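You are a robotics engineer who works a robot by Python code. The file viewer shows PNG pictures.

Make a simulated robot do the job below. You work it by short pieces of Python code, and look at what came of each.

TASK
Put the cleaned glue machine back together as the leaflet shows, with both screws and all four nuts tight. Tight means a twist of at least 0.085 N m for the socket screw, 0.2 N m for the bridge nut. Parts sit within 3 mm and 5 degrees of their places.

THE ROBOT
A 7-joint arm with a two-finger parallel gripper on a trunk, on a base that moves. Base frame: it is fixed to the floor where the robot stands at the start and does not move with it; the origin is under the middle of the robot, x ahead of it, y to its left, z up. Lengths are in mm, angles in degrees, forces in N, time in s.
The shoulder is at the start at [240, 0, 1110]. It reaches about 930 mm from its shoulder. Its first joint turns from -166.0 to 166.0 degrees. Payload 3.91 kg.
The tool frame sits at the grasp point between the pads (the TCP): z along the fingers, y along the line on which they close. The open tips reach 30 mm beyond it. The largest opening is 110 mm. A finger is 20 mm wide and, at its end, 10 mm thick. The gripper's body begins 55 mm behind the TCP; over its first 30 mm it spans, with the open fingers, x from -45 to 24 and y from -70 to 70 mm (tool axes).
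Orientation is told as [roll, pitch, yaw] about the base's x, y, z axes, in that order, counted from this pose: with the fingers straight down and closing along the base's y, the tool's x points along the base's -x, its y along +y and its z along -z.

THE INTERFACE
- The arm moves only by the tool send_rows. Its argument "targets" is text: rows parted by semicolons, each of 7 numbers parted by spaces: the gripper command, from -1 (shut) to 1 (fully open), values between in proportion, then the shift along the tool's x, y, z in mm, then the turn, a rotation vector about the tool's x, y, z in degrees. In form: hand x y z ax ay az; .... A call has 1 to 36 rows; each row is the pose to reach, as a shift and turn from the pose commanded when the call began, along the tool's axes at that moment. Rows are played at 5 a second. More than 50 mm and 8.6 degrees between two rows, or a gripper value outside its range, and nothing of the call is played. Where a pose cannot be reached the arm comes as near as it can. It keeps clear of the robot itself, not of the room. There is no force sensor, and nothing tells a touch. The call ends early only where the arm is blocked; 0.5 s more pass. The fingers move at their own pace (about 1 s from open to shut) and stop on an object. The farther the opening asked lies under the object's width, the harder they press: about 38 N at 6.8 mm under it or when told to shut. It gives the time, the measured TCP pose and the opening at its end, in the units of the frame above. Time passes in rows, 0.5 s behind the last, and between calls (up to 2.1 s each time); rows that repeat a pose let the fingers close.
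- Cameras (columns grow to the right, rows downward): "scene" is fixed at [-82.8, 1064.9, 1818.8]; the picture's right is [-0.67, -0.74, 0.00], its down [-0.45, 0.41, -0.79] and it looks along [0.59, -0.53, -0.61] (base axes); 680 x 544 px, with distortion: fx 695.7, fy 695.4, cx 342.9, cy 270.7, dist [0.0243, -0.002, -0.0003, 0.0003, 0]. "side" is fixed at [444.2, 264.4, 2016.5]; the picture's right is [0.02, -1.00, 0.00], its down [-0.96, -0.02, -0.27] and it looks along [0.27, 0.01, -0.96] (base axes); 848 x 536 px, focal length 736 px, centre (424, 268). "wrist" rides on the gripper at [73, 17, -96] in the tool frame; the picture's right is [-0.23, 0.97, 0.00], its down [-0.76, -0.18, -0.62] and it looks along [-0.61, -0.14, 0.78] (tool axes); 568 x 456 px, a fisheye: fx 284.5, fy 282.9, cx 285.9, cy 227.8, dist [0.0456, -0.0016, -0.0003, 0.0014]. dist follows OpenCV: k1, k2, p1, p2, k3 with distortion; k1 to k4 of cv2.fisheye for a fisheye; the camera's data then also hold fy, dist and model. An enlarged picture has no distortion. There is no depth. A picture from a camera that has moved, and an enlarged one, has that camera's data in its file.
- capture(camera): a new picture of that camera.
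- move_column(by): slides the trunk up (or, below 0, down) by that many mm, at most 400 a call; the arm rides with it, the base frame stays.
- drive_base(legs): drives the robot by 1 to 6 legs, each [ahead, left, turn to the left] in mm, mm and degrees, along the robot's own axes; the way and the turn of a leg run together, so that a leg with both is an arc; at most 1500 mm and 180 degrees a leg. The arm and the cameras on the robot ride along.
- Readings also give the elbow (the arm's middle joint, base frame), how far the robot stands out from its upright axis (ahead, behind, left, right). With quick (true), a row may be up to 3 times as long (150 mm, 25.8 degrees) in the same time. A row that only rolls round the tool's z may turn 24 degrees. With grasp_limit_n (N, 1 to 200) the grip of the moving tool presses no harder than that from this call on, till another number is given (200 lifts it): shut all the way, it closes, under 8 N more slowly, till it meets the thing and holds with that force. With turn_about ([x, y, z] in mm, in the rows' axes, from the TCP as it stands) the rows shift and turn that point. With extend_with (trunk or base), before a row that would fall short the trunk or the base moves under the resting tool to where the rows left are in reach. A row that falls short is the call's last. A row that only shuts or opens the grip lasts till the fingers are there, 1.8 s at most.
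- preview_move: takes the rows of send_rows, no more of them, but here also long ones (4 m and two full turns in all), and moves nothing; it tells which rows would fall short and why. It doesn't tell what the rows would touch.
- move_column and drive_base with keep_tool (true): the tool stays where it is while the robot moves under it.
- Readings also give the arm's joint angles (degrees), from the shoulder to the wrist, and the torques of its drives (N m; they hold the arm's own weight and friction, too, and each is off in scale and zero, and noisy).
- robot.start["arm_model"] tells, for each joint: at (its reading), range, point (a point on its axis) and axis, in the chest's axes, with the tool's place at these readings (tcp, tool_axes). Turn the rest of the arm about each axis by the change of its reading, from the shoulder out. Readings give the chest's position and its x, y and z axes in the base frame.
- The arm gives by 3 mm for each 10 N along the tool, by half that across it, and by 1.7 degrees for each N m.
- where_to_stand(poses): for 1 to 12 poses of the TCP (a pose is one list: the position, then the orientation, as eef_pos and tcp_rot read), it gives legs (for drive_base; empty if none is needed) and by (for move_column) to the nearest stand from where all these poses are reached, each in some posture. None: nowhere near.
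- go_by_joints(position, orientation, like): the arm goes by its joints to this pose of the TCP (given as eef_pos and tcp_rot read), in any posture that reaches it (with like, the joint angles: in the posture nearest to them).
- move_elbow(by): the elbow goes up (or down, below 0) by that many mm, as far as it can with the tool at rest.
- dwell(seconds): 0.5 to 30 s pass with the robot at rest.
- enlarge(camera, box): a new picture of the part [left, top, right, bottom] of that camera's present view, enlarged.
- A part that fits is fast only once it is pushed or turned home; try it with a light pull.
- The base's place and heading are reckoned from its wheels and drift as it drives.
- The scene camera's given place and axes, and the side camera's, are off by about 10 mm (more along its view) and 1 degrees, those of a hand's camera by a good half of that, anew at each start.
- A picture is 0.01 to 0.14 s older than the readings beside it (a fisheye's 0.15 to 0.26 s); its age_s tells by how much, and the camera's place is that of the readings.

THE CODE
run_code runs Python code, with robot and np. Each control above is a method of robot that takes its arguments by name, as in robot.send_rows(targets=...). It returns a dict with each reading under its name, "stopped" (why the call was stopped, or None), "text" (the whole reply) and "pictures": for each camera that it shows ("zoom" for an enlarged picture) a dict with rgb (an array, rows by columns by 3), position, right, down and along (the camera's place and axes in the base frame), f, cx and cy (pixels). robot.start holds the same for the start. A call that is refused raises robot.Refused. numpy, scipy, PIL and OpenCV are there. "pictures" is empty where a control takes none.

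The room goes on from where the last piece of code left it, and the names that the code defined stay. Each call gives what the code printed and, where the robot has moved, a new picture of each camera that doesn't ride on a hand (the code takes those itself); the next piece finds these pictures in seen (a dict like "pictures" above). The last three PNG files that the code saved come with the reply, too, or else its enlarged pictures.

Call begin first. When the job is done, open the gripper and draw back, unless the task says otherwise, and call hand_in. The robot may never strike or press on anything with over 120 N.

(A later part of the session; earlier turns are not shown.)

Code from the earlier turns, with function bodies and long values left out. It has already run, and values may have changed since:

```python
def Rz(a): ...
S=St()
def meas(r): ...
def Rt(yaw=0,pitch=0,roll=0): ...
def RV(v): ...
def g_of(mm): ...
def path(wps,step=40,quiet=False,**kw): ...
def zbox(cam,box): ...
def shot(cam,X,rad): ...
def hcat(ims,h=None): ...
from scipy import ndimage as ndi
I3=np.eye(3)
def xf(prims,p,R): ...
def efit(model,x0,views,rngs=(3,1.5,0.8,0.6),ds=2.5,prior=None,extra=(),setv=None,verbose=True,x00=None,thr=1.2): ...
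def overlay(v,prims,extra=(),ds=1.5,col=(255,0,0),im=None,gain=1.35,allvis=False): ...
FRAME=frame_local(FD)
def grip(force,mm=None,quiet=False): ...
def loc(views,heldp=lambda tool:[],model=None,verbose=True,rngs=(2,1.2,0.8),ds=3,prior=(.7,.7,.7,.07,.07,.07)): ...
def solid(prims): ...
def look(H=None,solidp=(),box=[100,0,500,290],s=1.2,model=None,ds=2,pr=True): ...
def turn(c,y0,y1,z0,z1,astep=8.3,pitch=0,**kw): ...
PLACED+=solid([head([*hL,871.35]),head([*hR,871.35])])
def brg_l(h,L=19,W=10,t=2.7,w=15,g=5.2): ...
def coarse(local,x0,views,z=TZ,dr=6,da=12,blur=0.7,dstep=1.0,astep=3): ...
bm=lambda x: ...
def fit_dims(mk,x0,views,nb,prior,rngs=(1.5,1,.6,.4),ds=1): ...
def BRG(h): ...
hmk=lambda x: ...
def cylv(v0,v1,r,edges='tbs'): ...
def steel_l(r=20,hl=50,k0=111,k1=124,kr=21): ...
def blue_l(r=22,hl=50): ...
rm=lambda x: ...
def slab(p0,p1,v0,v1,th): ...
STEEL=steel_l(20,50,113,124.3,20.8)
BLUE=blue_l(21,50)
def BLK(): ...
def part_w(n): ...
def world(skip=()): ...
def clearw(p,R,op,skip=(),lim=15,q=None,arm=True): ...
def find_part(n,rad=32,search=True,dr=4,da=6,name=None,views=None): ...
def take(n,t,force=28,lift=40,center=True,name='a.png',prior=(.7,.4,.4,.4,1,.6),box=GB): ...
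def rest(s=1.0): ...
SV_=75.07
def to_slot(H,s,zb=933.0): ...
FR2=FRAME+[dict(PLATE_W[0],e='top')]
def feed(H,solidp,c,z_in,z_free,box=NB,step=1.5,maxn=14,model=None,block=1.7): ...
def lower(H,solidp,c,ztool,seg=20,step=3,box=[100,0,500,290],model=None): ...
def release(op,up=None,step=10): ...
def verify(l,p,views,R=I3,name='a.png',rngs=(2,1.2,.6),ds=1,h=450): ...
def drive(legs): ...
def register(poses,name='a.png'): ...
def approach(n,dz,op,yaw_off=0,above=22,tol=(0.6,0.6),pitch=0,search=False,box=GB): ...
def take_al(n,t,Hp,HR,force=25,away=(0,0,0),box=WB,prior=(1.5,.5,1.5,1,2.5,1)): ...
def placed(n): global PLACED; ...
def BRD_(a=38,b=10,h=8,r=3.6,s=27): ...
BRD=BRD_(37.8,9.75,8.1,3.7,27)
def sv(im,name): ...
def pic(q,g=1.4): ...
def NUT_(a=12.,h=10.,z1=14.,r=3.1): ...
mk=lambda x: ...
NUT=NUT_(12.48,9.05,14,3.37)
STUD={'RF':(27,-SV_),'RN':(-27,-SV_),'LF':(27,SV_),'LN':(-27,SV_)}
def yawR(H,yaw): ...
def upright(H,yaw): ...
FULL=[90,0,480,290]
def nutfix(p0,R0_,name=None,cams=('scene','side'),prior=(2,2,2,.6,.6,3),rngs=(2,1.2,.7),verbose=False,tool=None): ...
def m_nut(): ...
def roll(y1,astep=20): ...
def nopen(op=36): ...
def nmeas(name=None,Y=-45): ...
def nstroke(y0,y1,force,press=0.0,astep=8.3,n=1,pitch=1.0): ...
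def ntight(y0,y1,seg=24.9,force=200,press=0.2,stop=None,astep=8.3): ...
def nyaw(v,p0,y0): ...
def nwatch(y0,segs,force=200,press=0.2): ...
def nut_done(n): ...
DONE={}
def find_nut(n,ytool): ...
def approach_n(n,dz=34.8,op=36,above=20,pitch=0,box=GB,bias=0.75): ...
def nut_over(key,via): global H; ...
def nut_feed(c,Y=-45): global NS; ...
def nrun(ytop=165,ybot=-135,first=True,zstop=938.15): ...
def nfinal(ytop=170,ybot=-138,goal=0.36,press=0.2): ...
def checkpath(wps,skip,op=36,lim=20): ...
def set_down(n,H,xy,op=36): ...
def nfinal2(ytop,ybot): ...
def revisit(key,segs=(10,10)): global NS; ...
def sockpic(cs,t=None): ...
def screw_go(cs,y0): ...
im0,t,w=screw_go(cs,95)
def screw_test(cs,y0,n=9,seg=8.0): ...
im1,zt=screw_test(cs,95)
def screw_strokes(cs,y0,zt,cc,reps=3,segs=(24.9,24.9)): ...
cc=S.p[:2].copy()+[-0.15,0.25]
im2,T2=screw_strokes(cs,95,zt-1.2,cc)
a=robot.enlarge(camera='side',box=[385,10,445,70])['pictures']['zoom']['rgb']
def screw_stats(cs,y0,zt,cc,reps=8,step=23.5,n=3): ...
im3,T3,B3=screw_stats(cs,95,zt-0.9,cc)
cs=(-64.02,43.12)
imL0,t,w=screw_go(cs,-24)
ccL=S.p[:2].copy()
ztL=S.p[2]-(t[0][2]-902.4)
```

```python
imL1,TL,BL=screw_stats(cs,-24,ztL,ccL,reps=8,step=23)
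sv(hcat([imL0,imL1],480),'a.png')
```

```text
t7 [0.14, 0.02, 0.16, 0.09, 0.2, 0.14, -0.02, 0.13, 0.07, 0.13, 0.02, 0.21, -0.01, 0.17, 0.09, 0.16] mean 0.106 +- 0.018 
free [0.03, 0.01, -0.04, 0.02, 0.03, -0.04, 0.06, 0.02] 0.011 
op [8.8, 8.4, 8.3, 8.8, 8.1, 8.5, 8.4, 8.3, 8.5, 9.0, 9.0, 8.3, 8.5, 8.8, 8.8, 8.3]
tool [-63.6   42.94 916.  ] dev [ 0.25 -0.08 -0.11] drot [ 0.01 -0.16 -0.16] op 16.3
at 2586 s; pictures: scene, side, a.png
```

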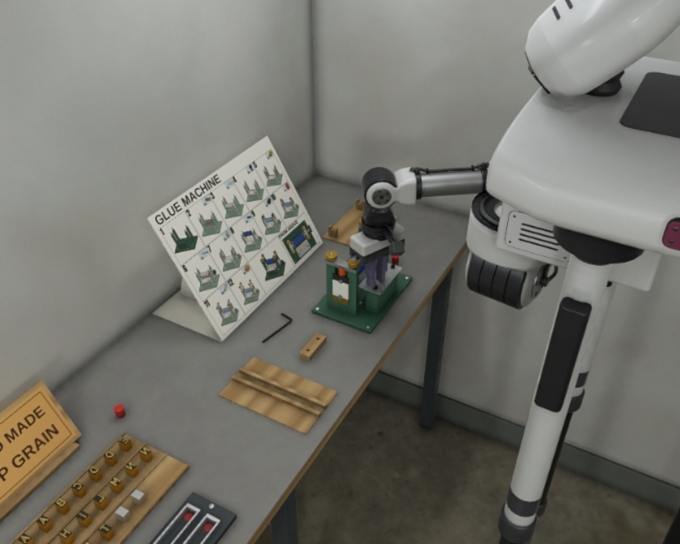

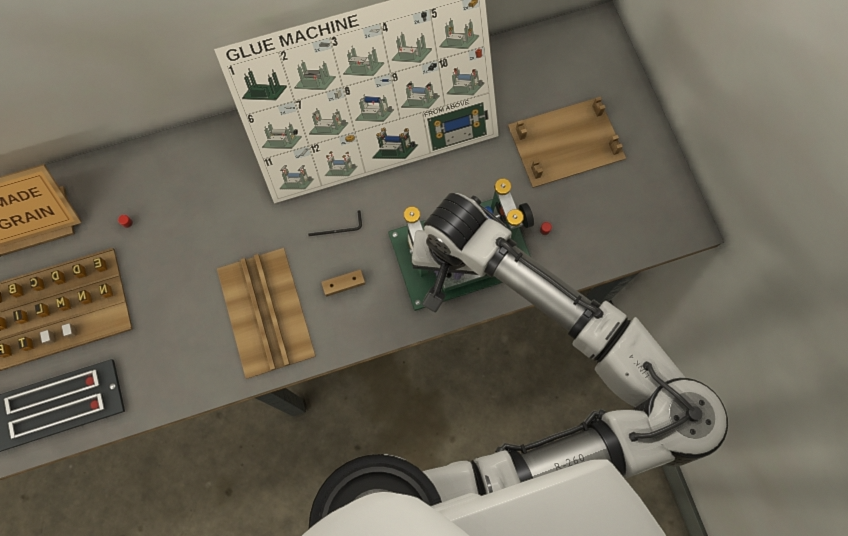

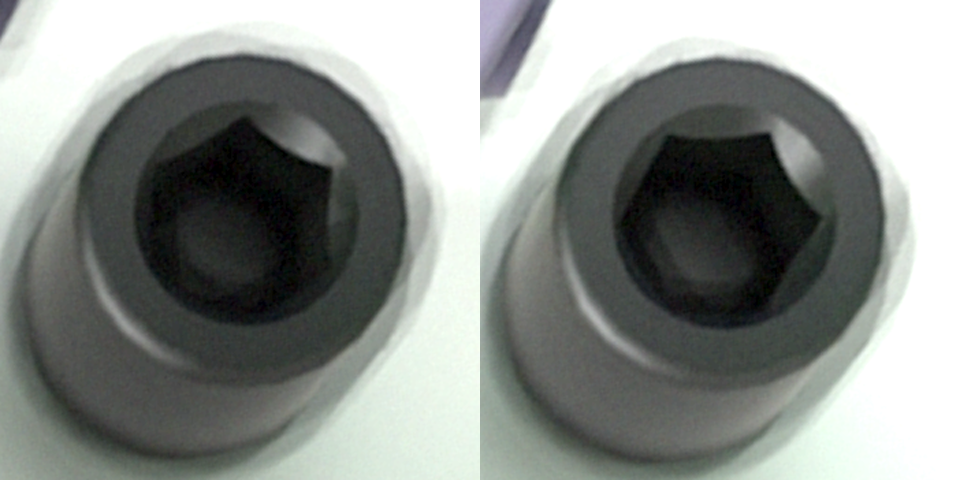

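```python
imL2,TL2,BL2=screw_stats(cs,-24,ztL,ccL,reps=6,step=23)
sv(hcat([imL0,imL1,imL2],480),'a.png')
```

```text
t7 [0.09, 0.0, 0.02, 0.12, 0.1, 0.06, 0.02, 0.12, 0.14, 0.09, 0.04, 0.15] mean 0.079 +- 0.014 
free [-0.1, -0.02, 0.0, -0.01, 0.09, 0.01] -0.005 
op [7.9, 8.5, 8.5, 8.3, 8.5, 8.9, 8.9, 8.1, 8.2, 8.5, 8.5, 8.0]
tool [-63.36  43.3  918.51] dev [0.49 0.27 2.41] drot [ 0.08  0.06 -0.06] op 16.3
at 2651 s; pictures: scene, side, a.png
```

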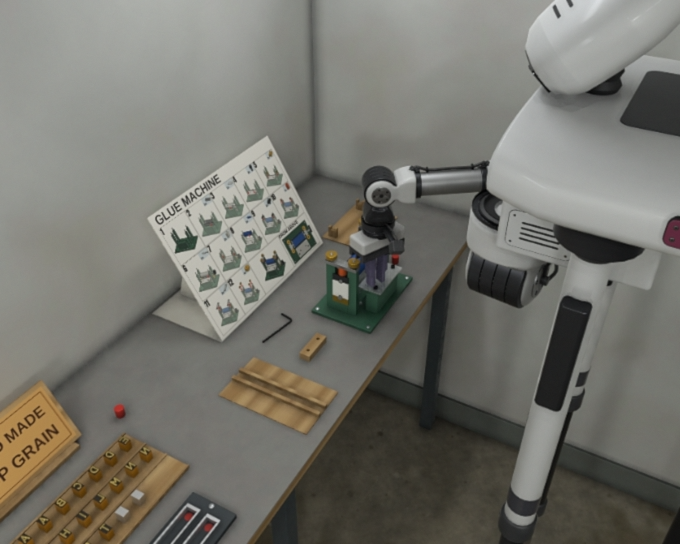

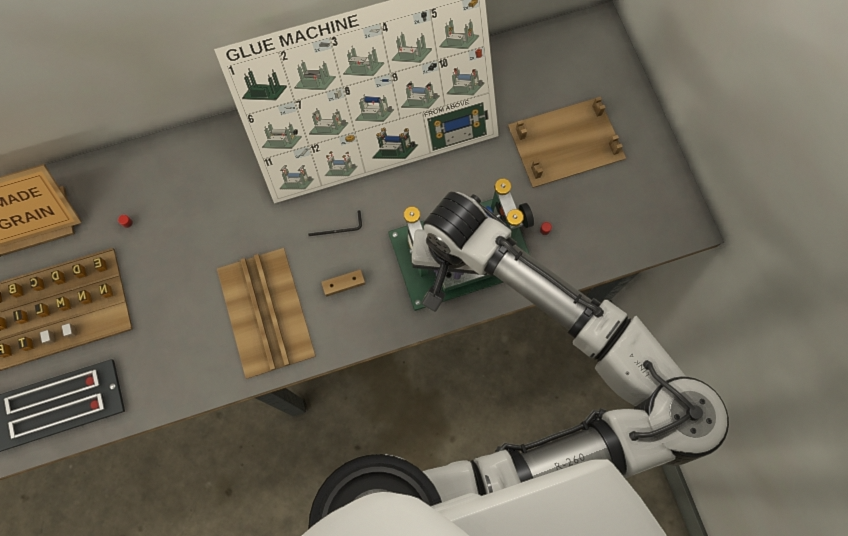

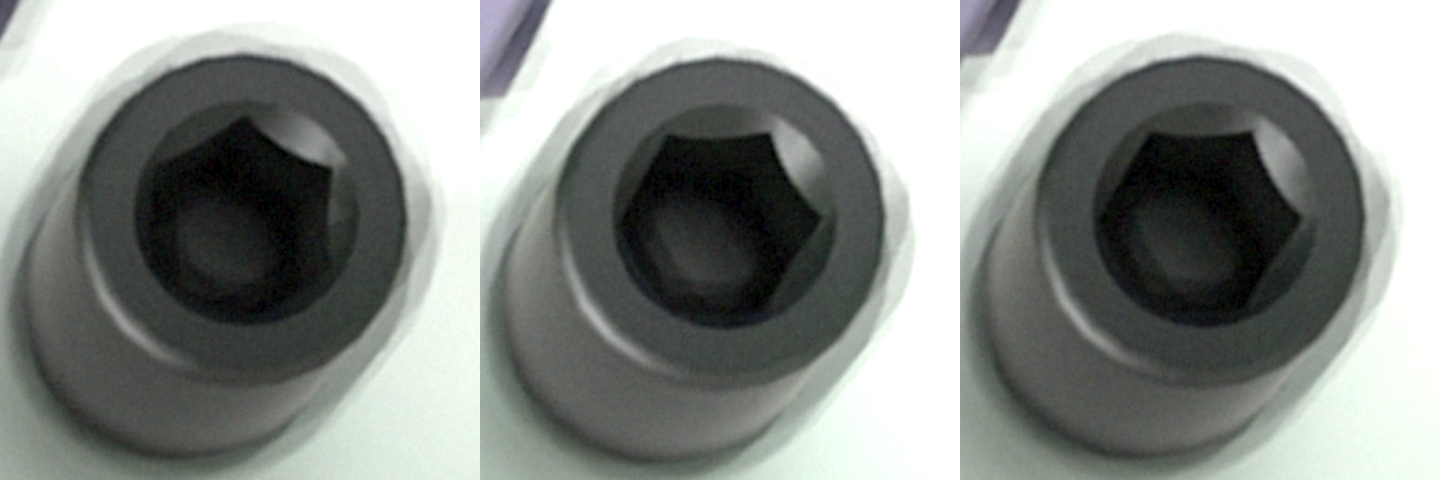

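```python
cs=(-64.03,-42.94)
path([([S.p[0],S.p[1],1015],None,None,15)],quiet=True)
imR0,t,w=screw_go(cs,88)
ccR=S.p[:2].copy(); ztR=S.p[2]-(t[0][2]-902.4); print(t[0],S.p)
imR1,TR,BR=screw_stats(cs,88,ztR,ccR,reps=8,step=21.5)
sv(hcat([im0,imR0,imR1],480),'a.png')
```

```text
err [-0.43 -0.24 -0.09] [-0.26 -0.1   0.18]
  err [-0.55 -0.74 -0.36] [-0.23 -0.07  0.16]
  err [ 0.95  0.08 -0.73] [0.31 0.12 0.12]
  err [-0.52  0.79  0.07] [-0.24 -0.09  0.15]
  err [-0.48  0.8   0.04] [-0.24 -0.08  0.15]
  err [ 0.22 -0.18 -0.09] [ 0.27  0.15 -0.39]
[-64.25 -42.76 903.49] [-63.66 -43.35 903.44]
t7 [0.1, -0.01, 0.06, 0.15, 0.12, -0.02, 0.05, 0.12, 0.08, -0.03, -0.01, 0.06, 0.08, 0.11, 0.02, 0.04] mean 0.058 +- 0.013 
free [-0.01, -0.08, -0.02, -0.02, 0.03, -0.08, -0.03, -0.01] -0.028 
op [8.6, 8.7, 8.4, 8.7, 8.6, 8.9, 8.4, 8.5, 8.5, 8.7, 8.3, 8.8, 8.4, 8.7, 8.6, 8.5]
tool [-64.18 -43.09 915.05] dev [-0.53  0.26 -1.3 ] drot [ 0.23 -0.07 -0.15] op 15.3
at 2753 s; pictures: scene, side, a.png
```

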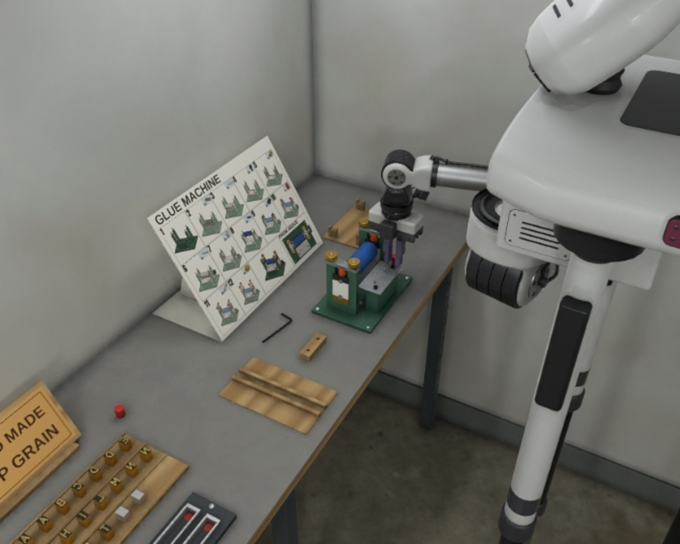

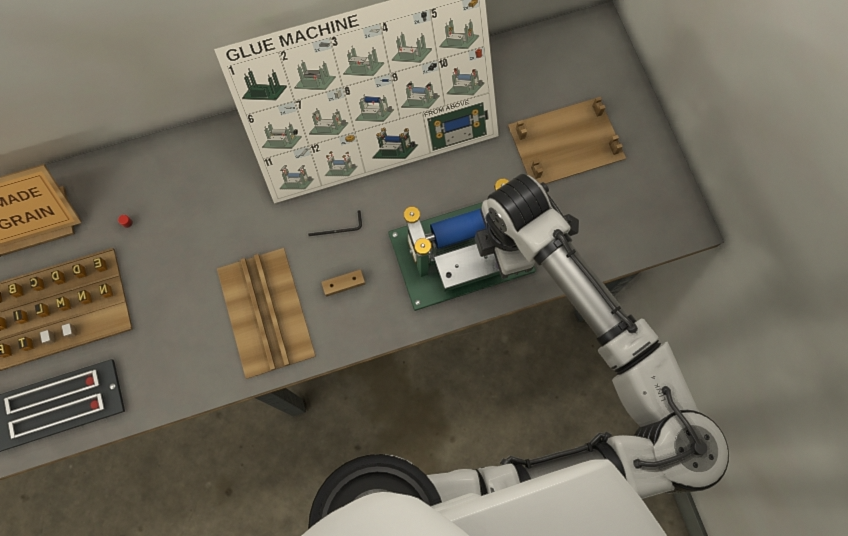

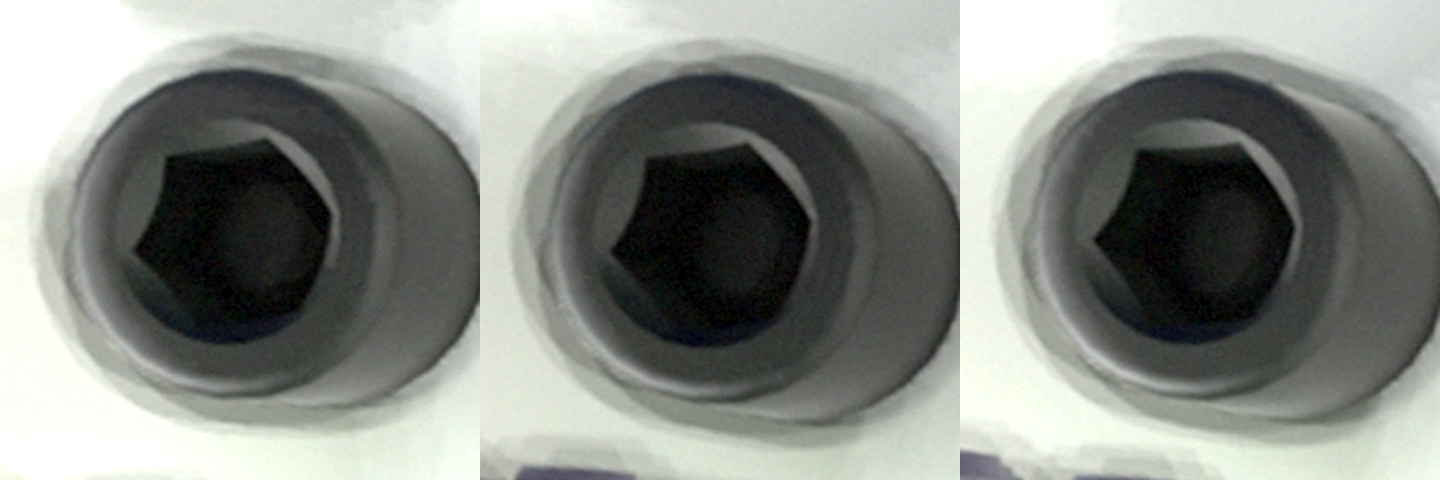

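```python
def sockang(im):
    g=ndi.gaussian_filter(im.astype(float).mean(2),2.0); gy,gx=np.gradient(g); best=(-1e9,)
    n=g.shape[0]; c0=(n-1)/2; s=np.linspace(-0.42,0.42,15)
    for a in np.arange(0,60,0.5):
        an=np.radians(a+30+60*np.arange(6)); nx,ny=np.cos(an),np.sin(an)
        for dx in range(-24,25,3):
          for dy in range(-24,25,3):
            for ap in (59,62,65):
                X=c0+dx+ap*nx[:,None]-ny[:,None]*s*ap*1.155; Y=c0+dy+ap*ny[:,None]+nx[:,None]*s*ap*1.155
                xi=X.round().astype(int); yi=Y.round().astype(int); d=gx[yi,xi]*nx[:,None]+gy[yi,xi]*ny[:,None]
                sc=(np.sign(d)*np.abs(d)**.5).mean()
                if sc>best[0]: best=(sc,a,dx,dy,ap)
    return best
ims=[imR1]
for i in range(4):
    rest(30); t,w=look(box=FULL,ds=2,pr=False,s=0); ims.append(sockpic(cs,t))
print([sockang(q)[1] for q in [im0,im2,im3,imR0]+ims])
sv(hcat(ims,380),'a.png')
```

```text
[np.float64(50.0), np.float64(51.0), np.float64(55.0), np.float64(50.5), np.float64(56.0), np.float64(56.0), np.float64(56.0), np.float64(56.0), np.float64(55.5)]
at 2873 s; pictures: scene, side, a.png
```

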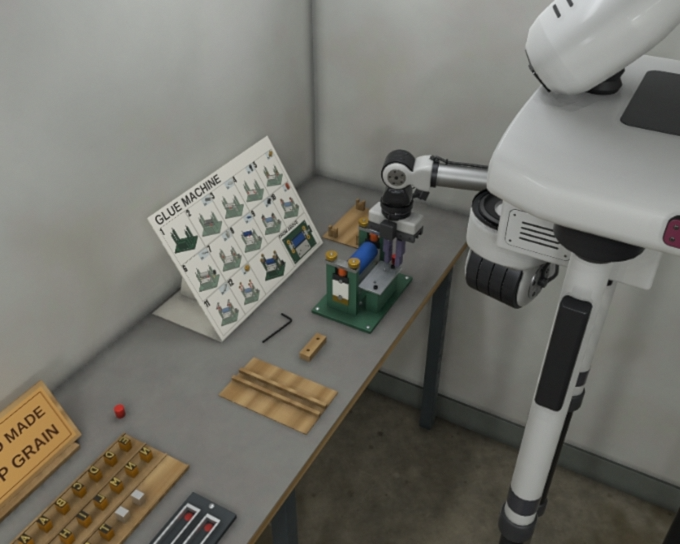

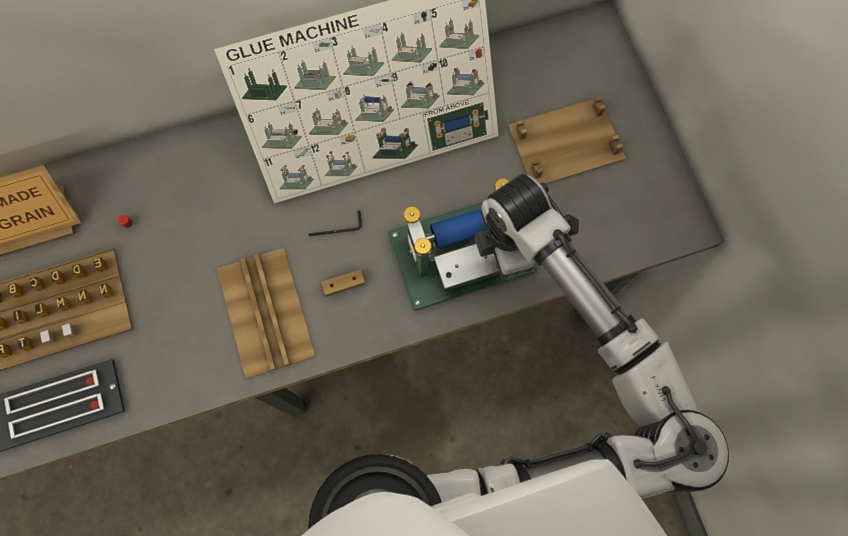

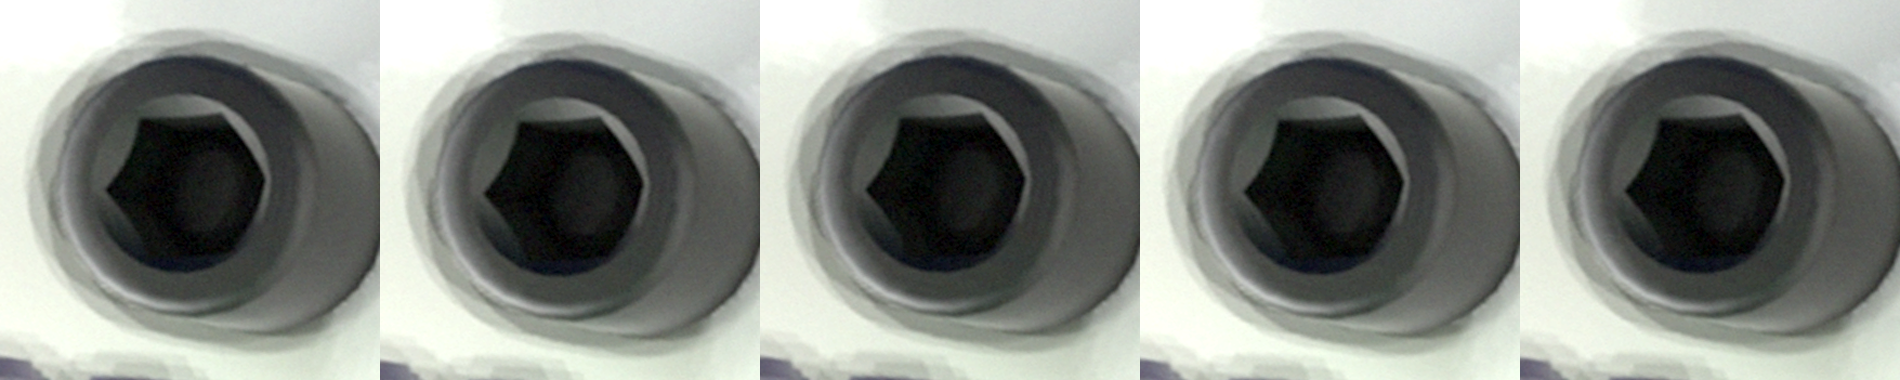

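```python
def sock_look(cs,y0,z=935):
    path([([S.p[0],S.p[1],max(S.p[2],1015)],None,g_of(22),15),([cs[0],cs[1],1015],),],quiet=True,grasp_limit_n=25); roll(y0)
    path([([cs[0],cs[1],z],None,None,15)],quiet=True); t,w=look(box=FULL,ds=2,pr=False); return sockpic(cs,t)
a=sock_look((-64.02,43.12),-24); b=sock_look((-64.03,-42.94),88)
print('L',[sockang(q)[1] for q in (imL0,imL1,imL2,a)],'R',sockang(b)[1])
sv(hcat([imL2,a,imR1,b],420),'a.png')
```

```text
L [np.float64(30.0), np.float64(59.5), np.float64(1.0), np.float64(0.0)] R 56.0
at 2888 s; pictures: scene, side, a.png
```

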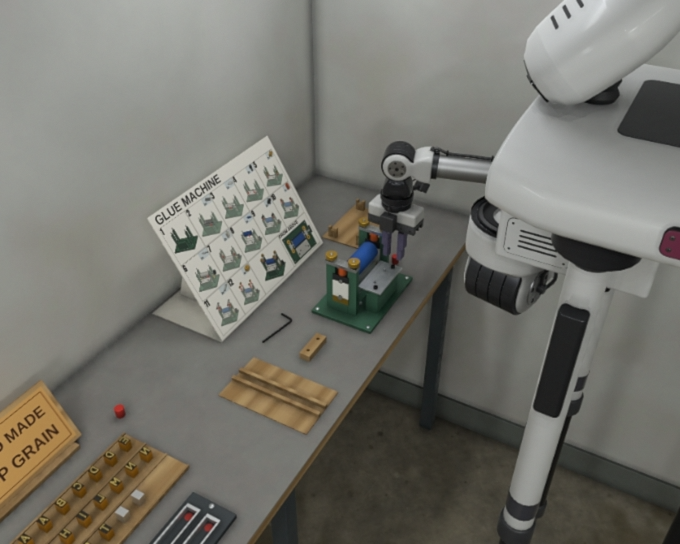

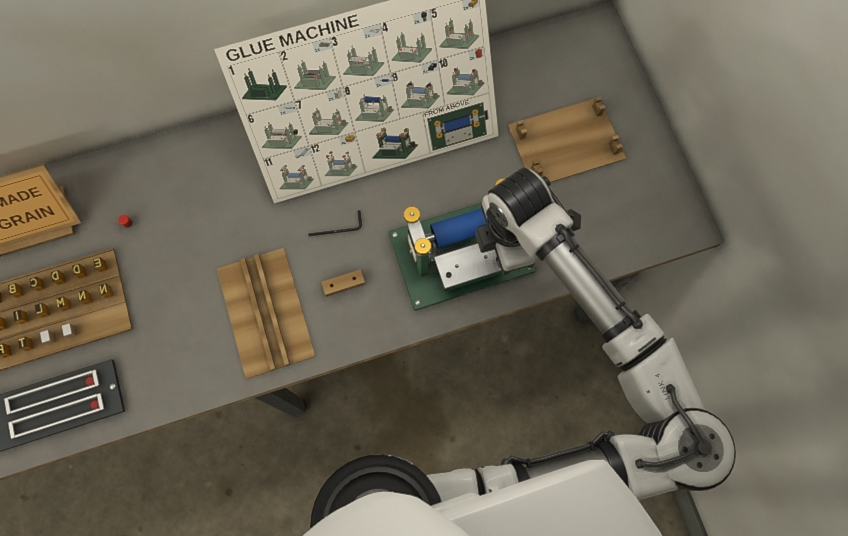

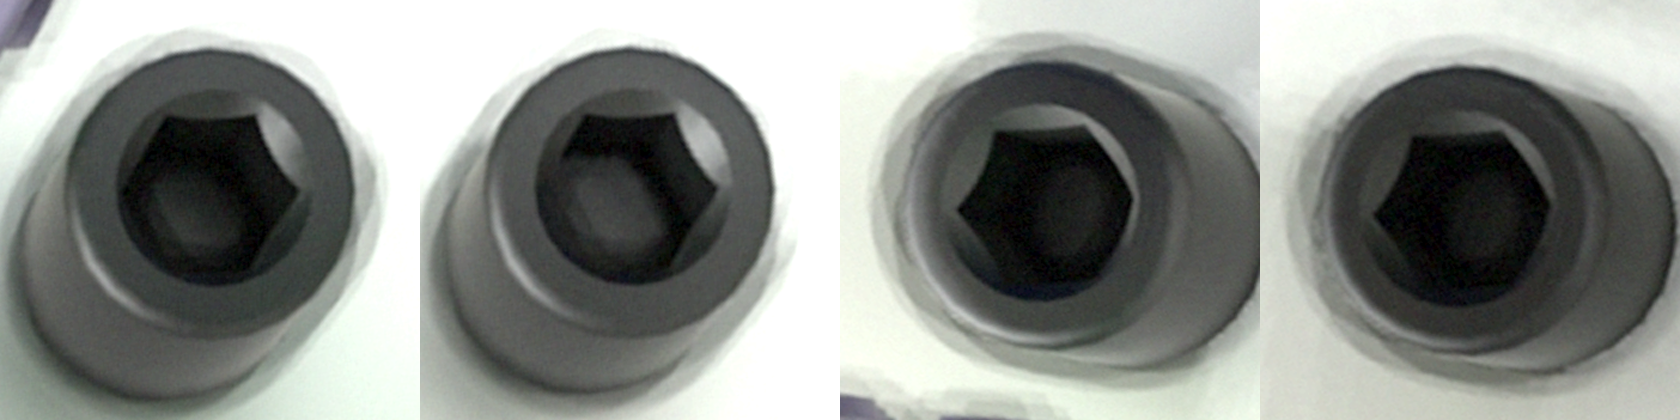

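```python
path([([S.p[0],S.p[1],1030],None,None,15)],quiet=True); roll(0)
path([([10,0,1045],Rt(0),g_of(90))],quiet=True,grasp_limit_n=200)
t,w=look(box=FULL,ds=2)
path([([30,150,1070],),([40,330,1080],)]); rest(1.5)
vs=[shot('scene',[-10,0,885],135),shot('side',[-10,0,885],135)]
for q in vs: q.tool=meas(S.last)
P0=list(PLACED)
def vfy(name,l,p,R=I3,rad=None,views=None,dof=6):
    global PLACED
    PLACED=[q for q in P0 if min(np.linalg.norm(q['c']-s['c']) for s in xf(l,np.array(p,float),R))>2.5]
    V_=views or [shot(cn,np.array(p,float)+[0,0,5],rad) for cn in ('scene','side')]
    for q in V_:
        if not views: q.tool=meas(S.last)
    print(name,end=' '); x=verify(l,p,V_,R=R,name=None); PLACED=list(P0); return x
vfy('blue',BLUE,[0,0,893],views=vs+[w])
vfy('steel',STEEL,[0,0,851.3],views=vs+[w])
for s in (-1,1):
    vfy('bridge%d'%s,BRD[:1],[0,s*SV_,929.3],rad=50)
for k,c_ in STUD.items():
    vfy(k,NUT,[*c_,937.4],R=Rz(DONE[tuple(c_)]['yaw']),rad=24)
a=robot.enlarge(camera='side',box=[365,95,500,165])['pictures']['zoom']['rgb']
sv(hcat([pic(q,1.25) for q in vs],760),'a.png'); sv(np.clip(a*1.25,0,255).astype(np.uint8),'b.png')
```

```text
tool [  11.96   -0.6  1044.85] dev [ 1.96 -0.6  -0.15] drot [ 0.13 -0.17 -0.34] op 89.9
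t2896 cmd [  40.  330. 1080.] dev [ 0.94 -1.22 -0.86] drot [-0.   -0.2  -0.33] open 89.9 q [ 48 108 -81 114 110 -90  68] elb [-123.    8. 1268.]
blue fit [-1.23 -0.37  1.86 -0.19  0.   -0.18] sd [0.08 0.13 0.17 0.18 3.   0.09] n [271, 264, 337] med 0.241
steel fit [-0.87  0.55 -0.    0.51  0.    0.31] sd [0.07 0.11 0.26 0.14 3.   0.08] n [81, 197, 153] med 0.184
bridge-1 fit [-0.73 -0.3   0.02  1.15  0.15 -0.26] sd [0.16 0.25 0.21 0.49 0.3  0.38] n [249, 70] med 0.066
bridge1 fit [ 0.32  0.78  0.65  1.3   0.09 -0.35] sd [0.12 0.07 0.1  0.46 0.23 0.19] n [247, 183] med 0.05
RF fit [-0.08 -0.18 -0.71  1.85  0.67 -0.1 ] sd [0.35 0.73 0.52 0.62 0.78 2.31] n [136, 18] med 0.11
RN fit [-0.84  0.65 -0.01  1.32  1.31 -0.29] sd [0.23 0.28 0.21 0.65 0.73 2.21] n [139, 36] med 0.099
LF fit [-0.25  0.14 -0.01  1.43  0.59  0.08] sd [0.2  0.16 0.14 0.59 0.7  1.88] n [143, 99] med 0.093
LN fit [-0.36  0.07  0.26  0.28  0.35 -0.29] sd [0.18 0.15 0.13 0.59 0.67 1.71] n [144, 149] med 0.089
at 2897 s; pictures: scene, side, a.png, b.png
```

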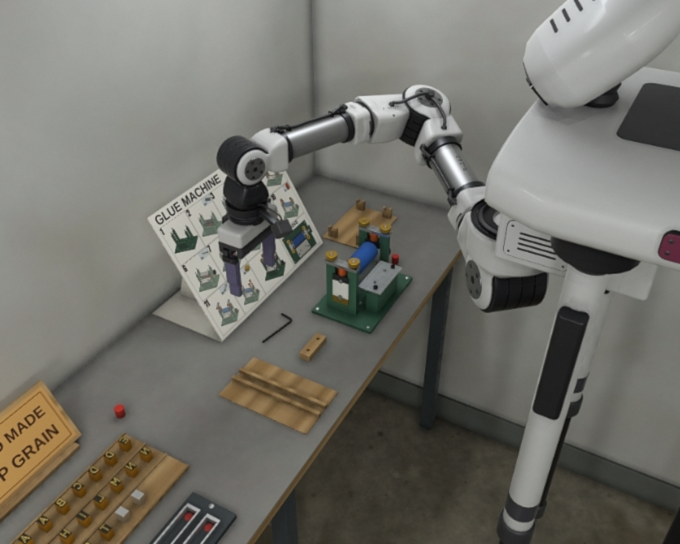

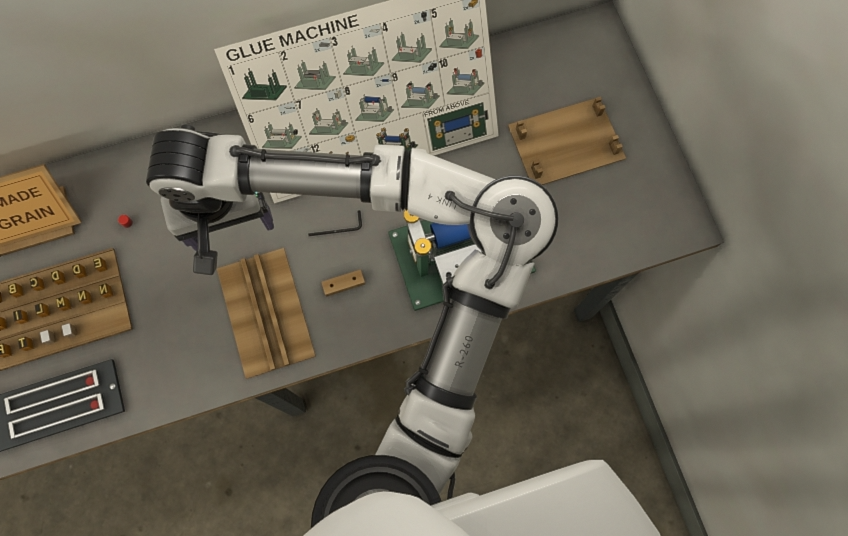

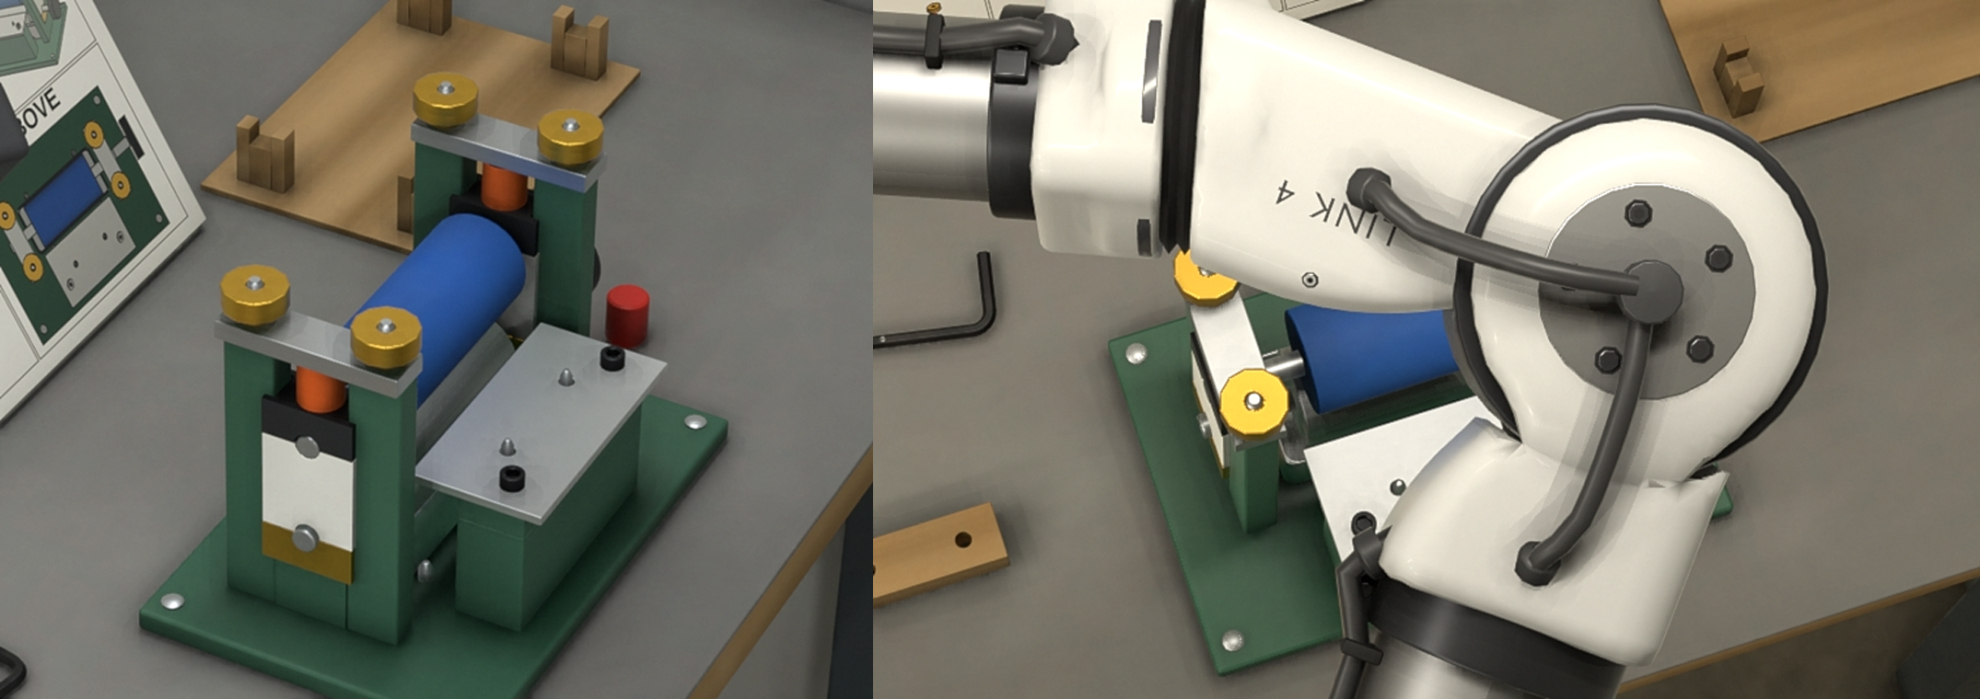

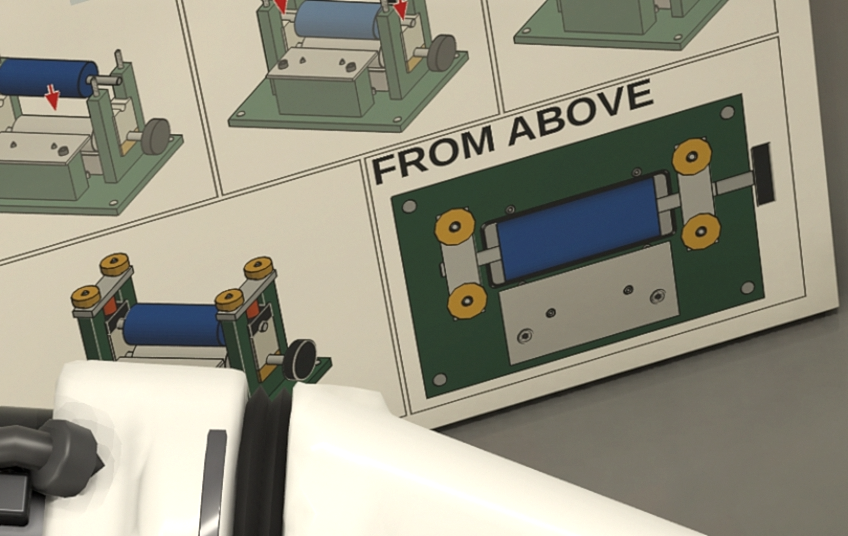

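```python
wps=[([110,450,1070],),([180,570,1050],)]
checkpath(wps,[],90,lim=40); path(wps); rest(1.5)
vs=[shot('scene',[-10,0,885],135),shot('side',[-10,0,885],135)]
for q in vs: q.tool=meas(S.last)
vz=[shot('scene',[0,0,890],95),shot('side',[0,0,890],95)]
for q in vz: q.tool=meas(S.last)
xb=vfy('blue',BLUE,[0,0,893],views=vz)
xs=vfy('steel',STEEL,[0,0,851.3],views=vs)
for s in (-1,1): vfy('bridge%d'%s,BRD[:1],[0,s*SV_,929.3],rad=50)
for k,c_ in STUD.items(): vfy(k,NUT,[*c_,937.4],R=Rz(DONE[tuple(c_)]['yaw']),rad=24)
sv(hcat([pic(q,1.25) for q in vs],760),'a.png')
sv(hcat([overlay(q,xf(BLUE,np.array([0,0,893.])+xb[:3],RV(xb[3:])),extra=FRAME+[s for s in PLACED if abs(s['c'][2]-892.8)>1.5],ds=2) for q in vz],650),'b.png')
```

```text
worst {} [ -0. 103. -94.  60. 103. -93.  60.]
t2899 cmd [ 180.  570. 1050.] dev [ 1.1  -2.68  1.24] drot [ 0.2   0.2  -0.33] open 89.9 q [  0 103 -94  60 103 -93  61] elb [ -27.  270. 1230.]
blue fit [-0.61 -1.21  0.62 -0.65 -0.01 -0.28] sd [0.11 0.18 0.23 0.28 3.   0.12] n [243, 302] med 0.101
steel fit [-0.93  0.46 -0.05  0.4   0.    0.37] sd [0.09 0.09 0.25 0.12 3.   0.06] n [79, 390] med 0.111
bridge-1 fit [-0.86 -0.31  0.13 -0.04 -0.1  -0.04] sd [0.16 0.1  0.21 0.68 0.41 0.2 ] n [70, 212] med 0.044
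bridge1 fit [ 0.32  0.78  0.65  1.36  0.1  -0.37] sd [0.12 0.07 0.1  0.45 0.23 0.19] n [247, 186] med 0.044
RF fit [-0.54  0.25  0.72  0.47  0.64  0.14] sd [0.25 0.24 0.29 1.05 0.96 2.02] n [60, 147] med 0.115
RN fit [-0.48  0.05  0.34  0.18  0.59  0.06] sd [0.26 0.23 0.3  1.11 1.02 1.9 ] n [58, 147] med 0.096
LF fit [-0.42  0.22  0.08  1.31  0.91 -0.11] sd [0.18 0.16 0.14 0.6  0.66 1.78] n [143, 150] med 0.108
LN fit [-0.35  0.07  0.25  0.32  0.34 -0.24] sd [0.18 0.15 0.13 0.59 0.66 1.7 ] n [144, 149] med 0.085
at 2901 s; pictures: scene, side, a.png, b.png
```

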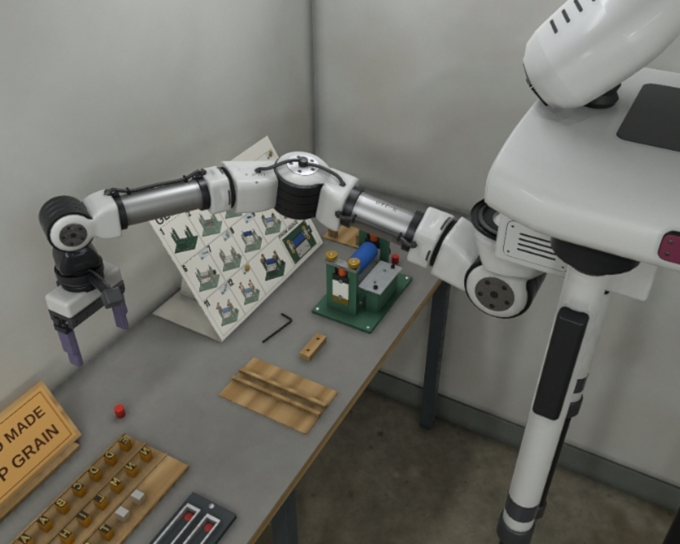

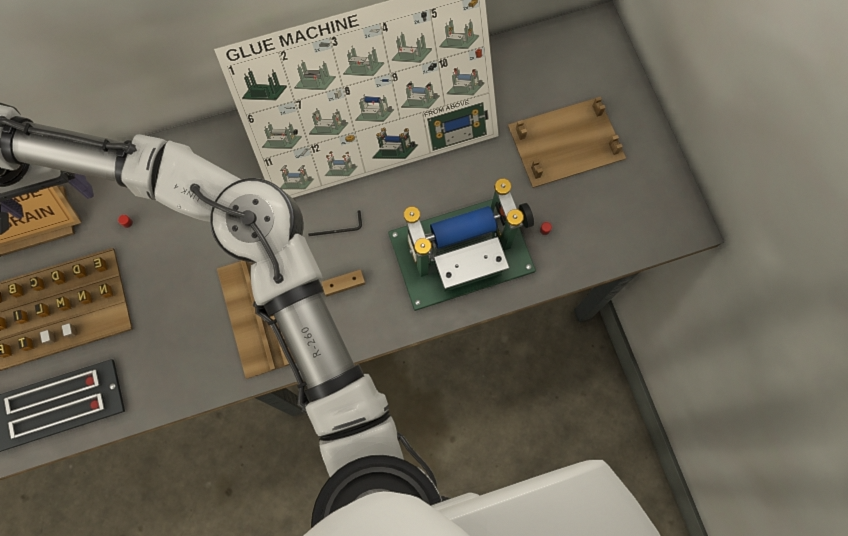

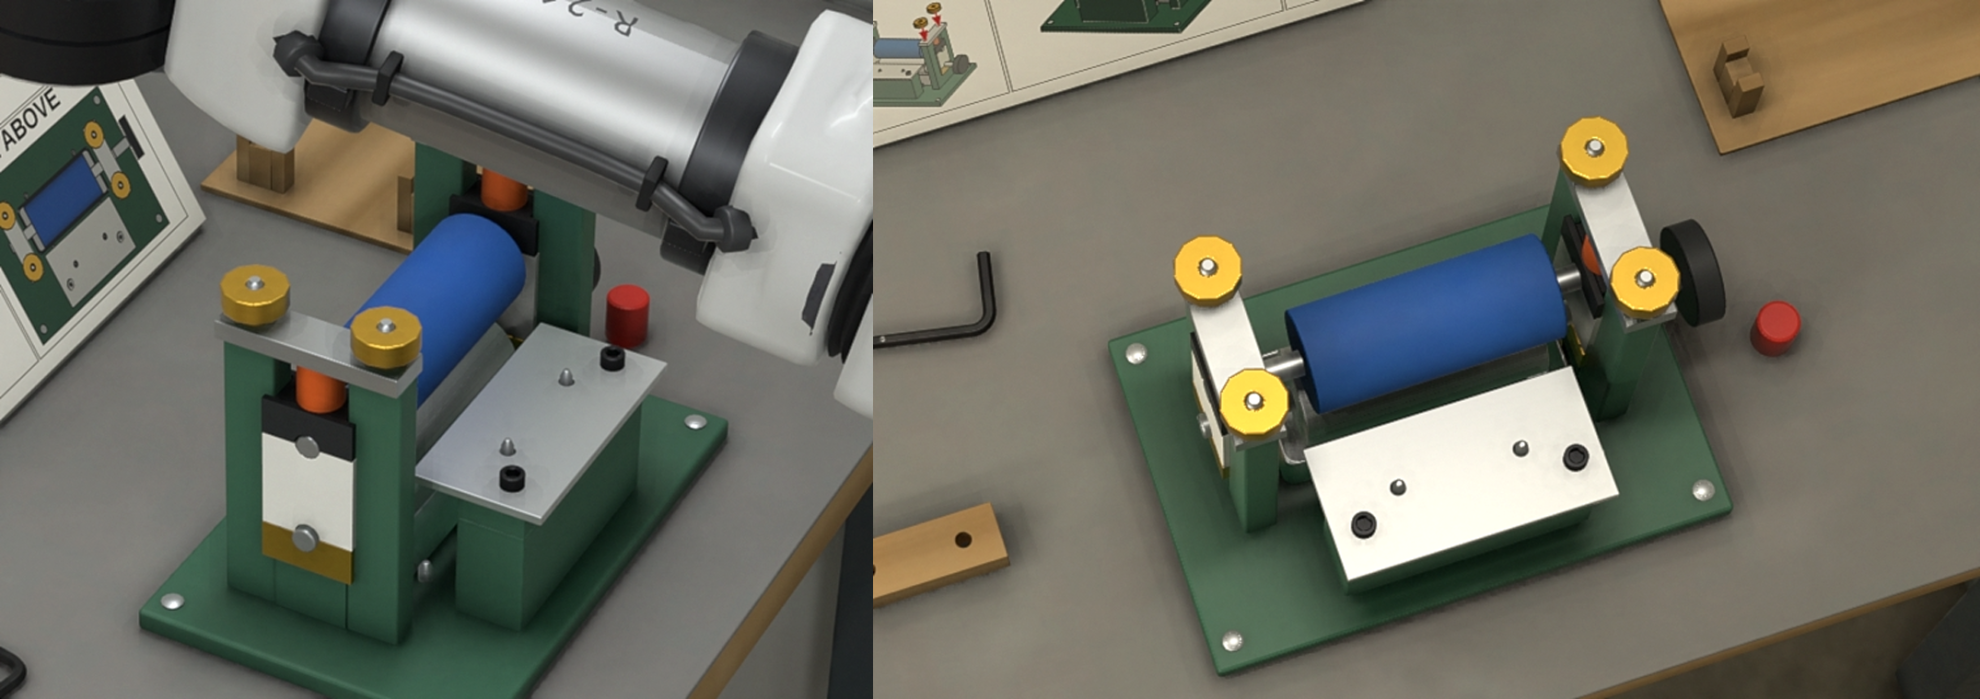

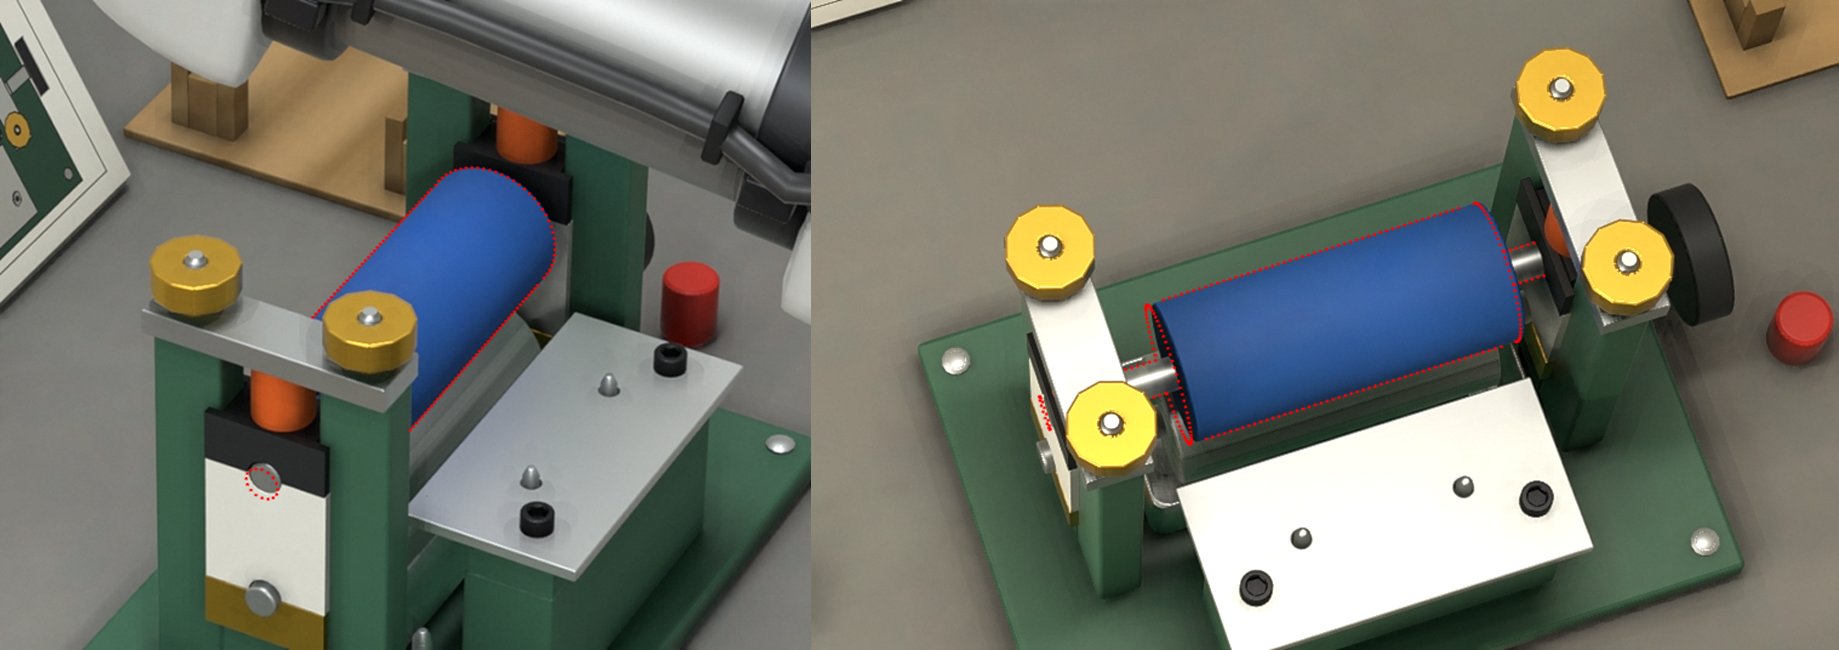

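```python
wps=[([110,400,1060],None,g_of(60)),([40,150,1050],),([10,0,1020],Rt(0))]
checkpath(wps,[],60,lim=25); path(wps,quiet=True)
def blue_meas(v0=-3,name='b.png',box=FULL):
    global PLACED
    P0=list(PLACED); PLACED=[q for q in P0 if not(q['t']=='c' and abs(q['c'][2]-892.8)<1.0 and abs(q['c'][0])<2)]
    try:
        Bs=solid(xf(BLUE,np.array([-0.25,v0,892.8]),I3)); rest(1.2)
        w=zbox('wrist',box); t=loc([w],lambda t:Bs,verbose=False,model=FR2,ds=2); print('tool',t[0],'dev',t[0]-S.p)
        V_=[w,shot('scene',[0,0,890],95),shot('side',[0,0,890],95)]
        for q in V_: q.tool=t
        m=lambda x:xf(BLUE,np.array([-0.25,0,892.8])+x,I3); res=[]
        for sub in ([V_[0]],[V_[1]],[V_[2]],V_):
            x=efit(m,[0,v0,0],sub,rngs=(2.5,1.5,1,.6),ds=1,prior=[.2,5,.2] if len(sub)==1 else [1,5,1],extra=FRAME+PLACED,verbose=False); res.append(x)
        print('v by wrist, scene, side',[round(r[1],2) for r in res[:3]],'all',res[3])
        sv(hcat([overlay(q,m(x),extra=FRAME+PLACED,ds=2) for q in V_],560),name)
    finally: PLACED=P0
    return x,t
x,t=blue_meas()
```

```text
worst {} [ 88.  98. -84. 112.  99. -92.  25.]
tool [  10.26   -1.35 1020.54] dev [ 0.26 -1.35  0.54]
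v by wrist, scene, side [np.float64(-2.71), np.float64(-2.92), np.float64(-2.97)] all [ 0.03 -2.92  0.04]
at 2906 s; pictures: scene, side, b.png
```

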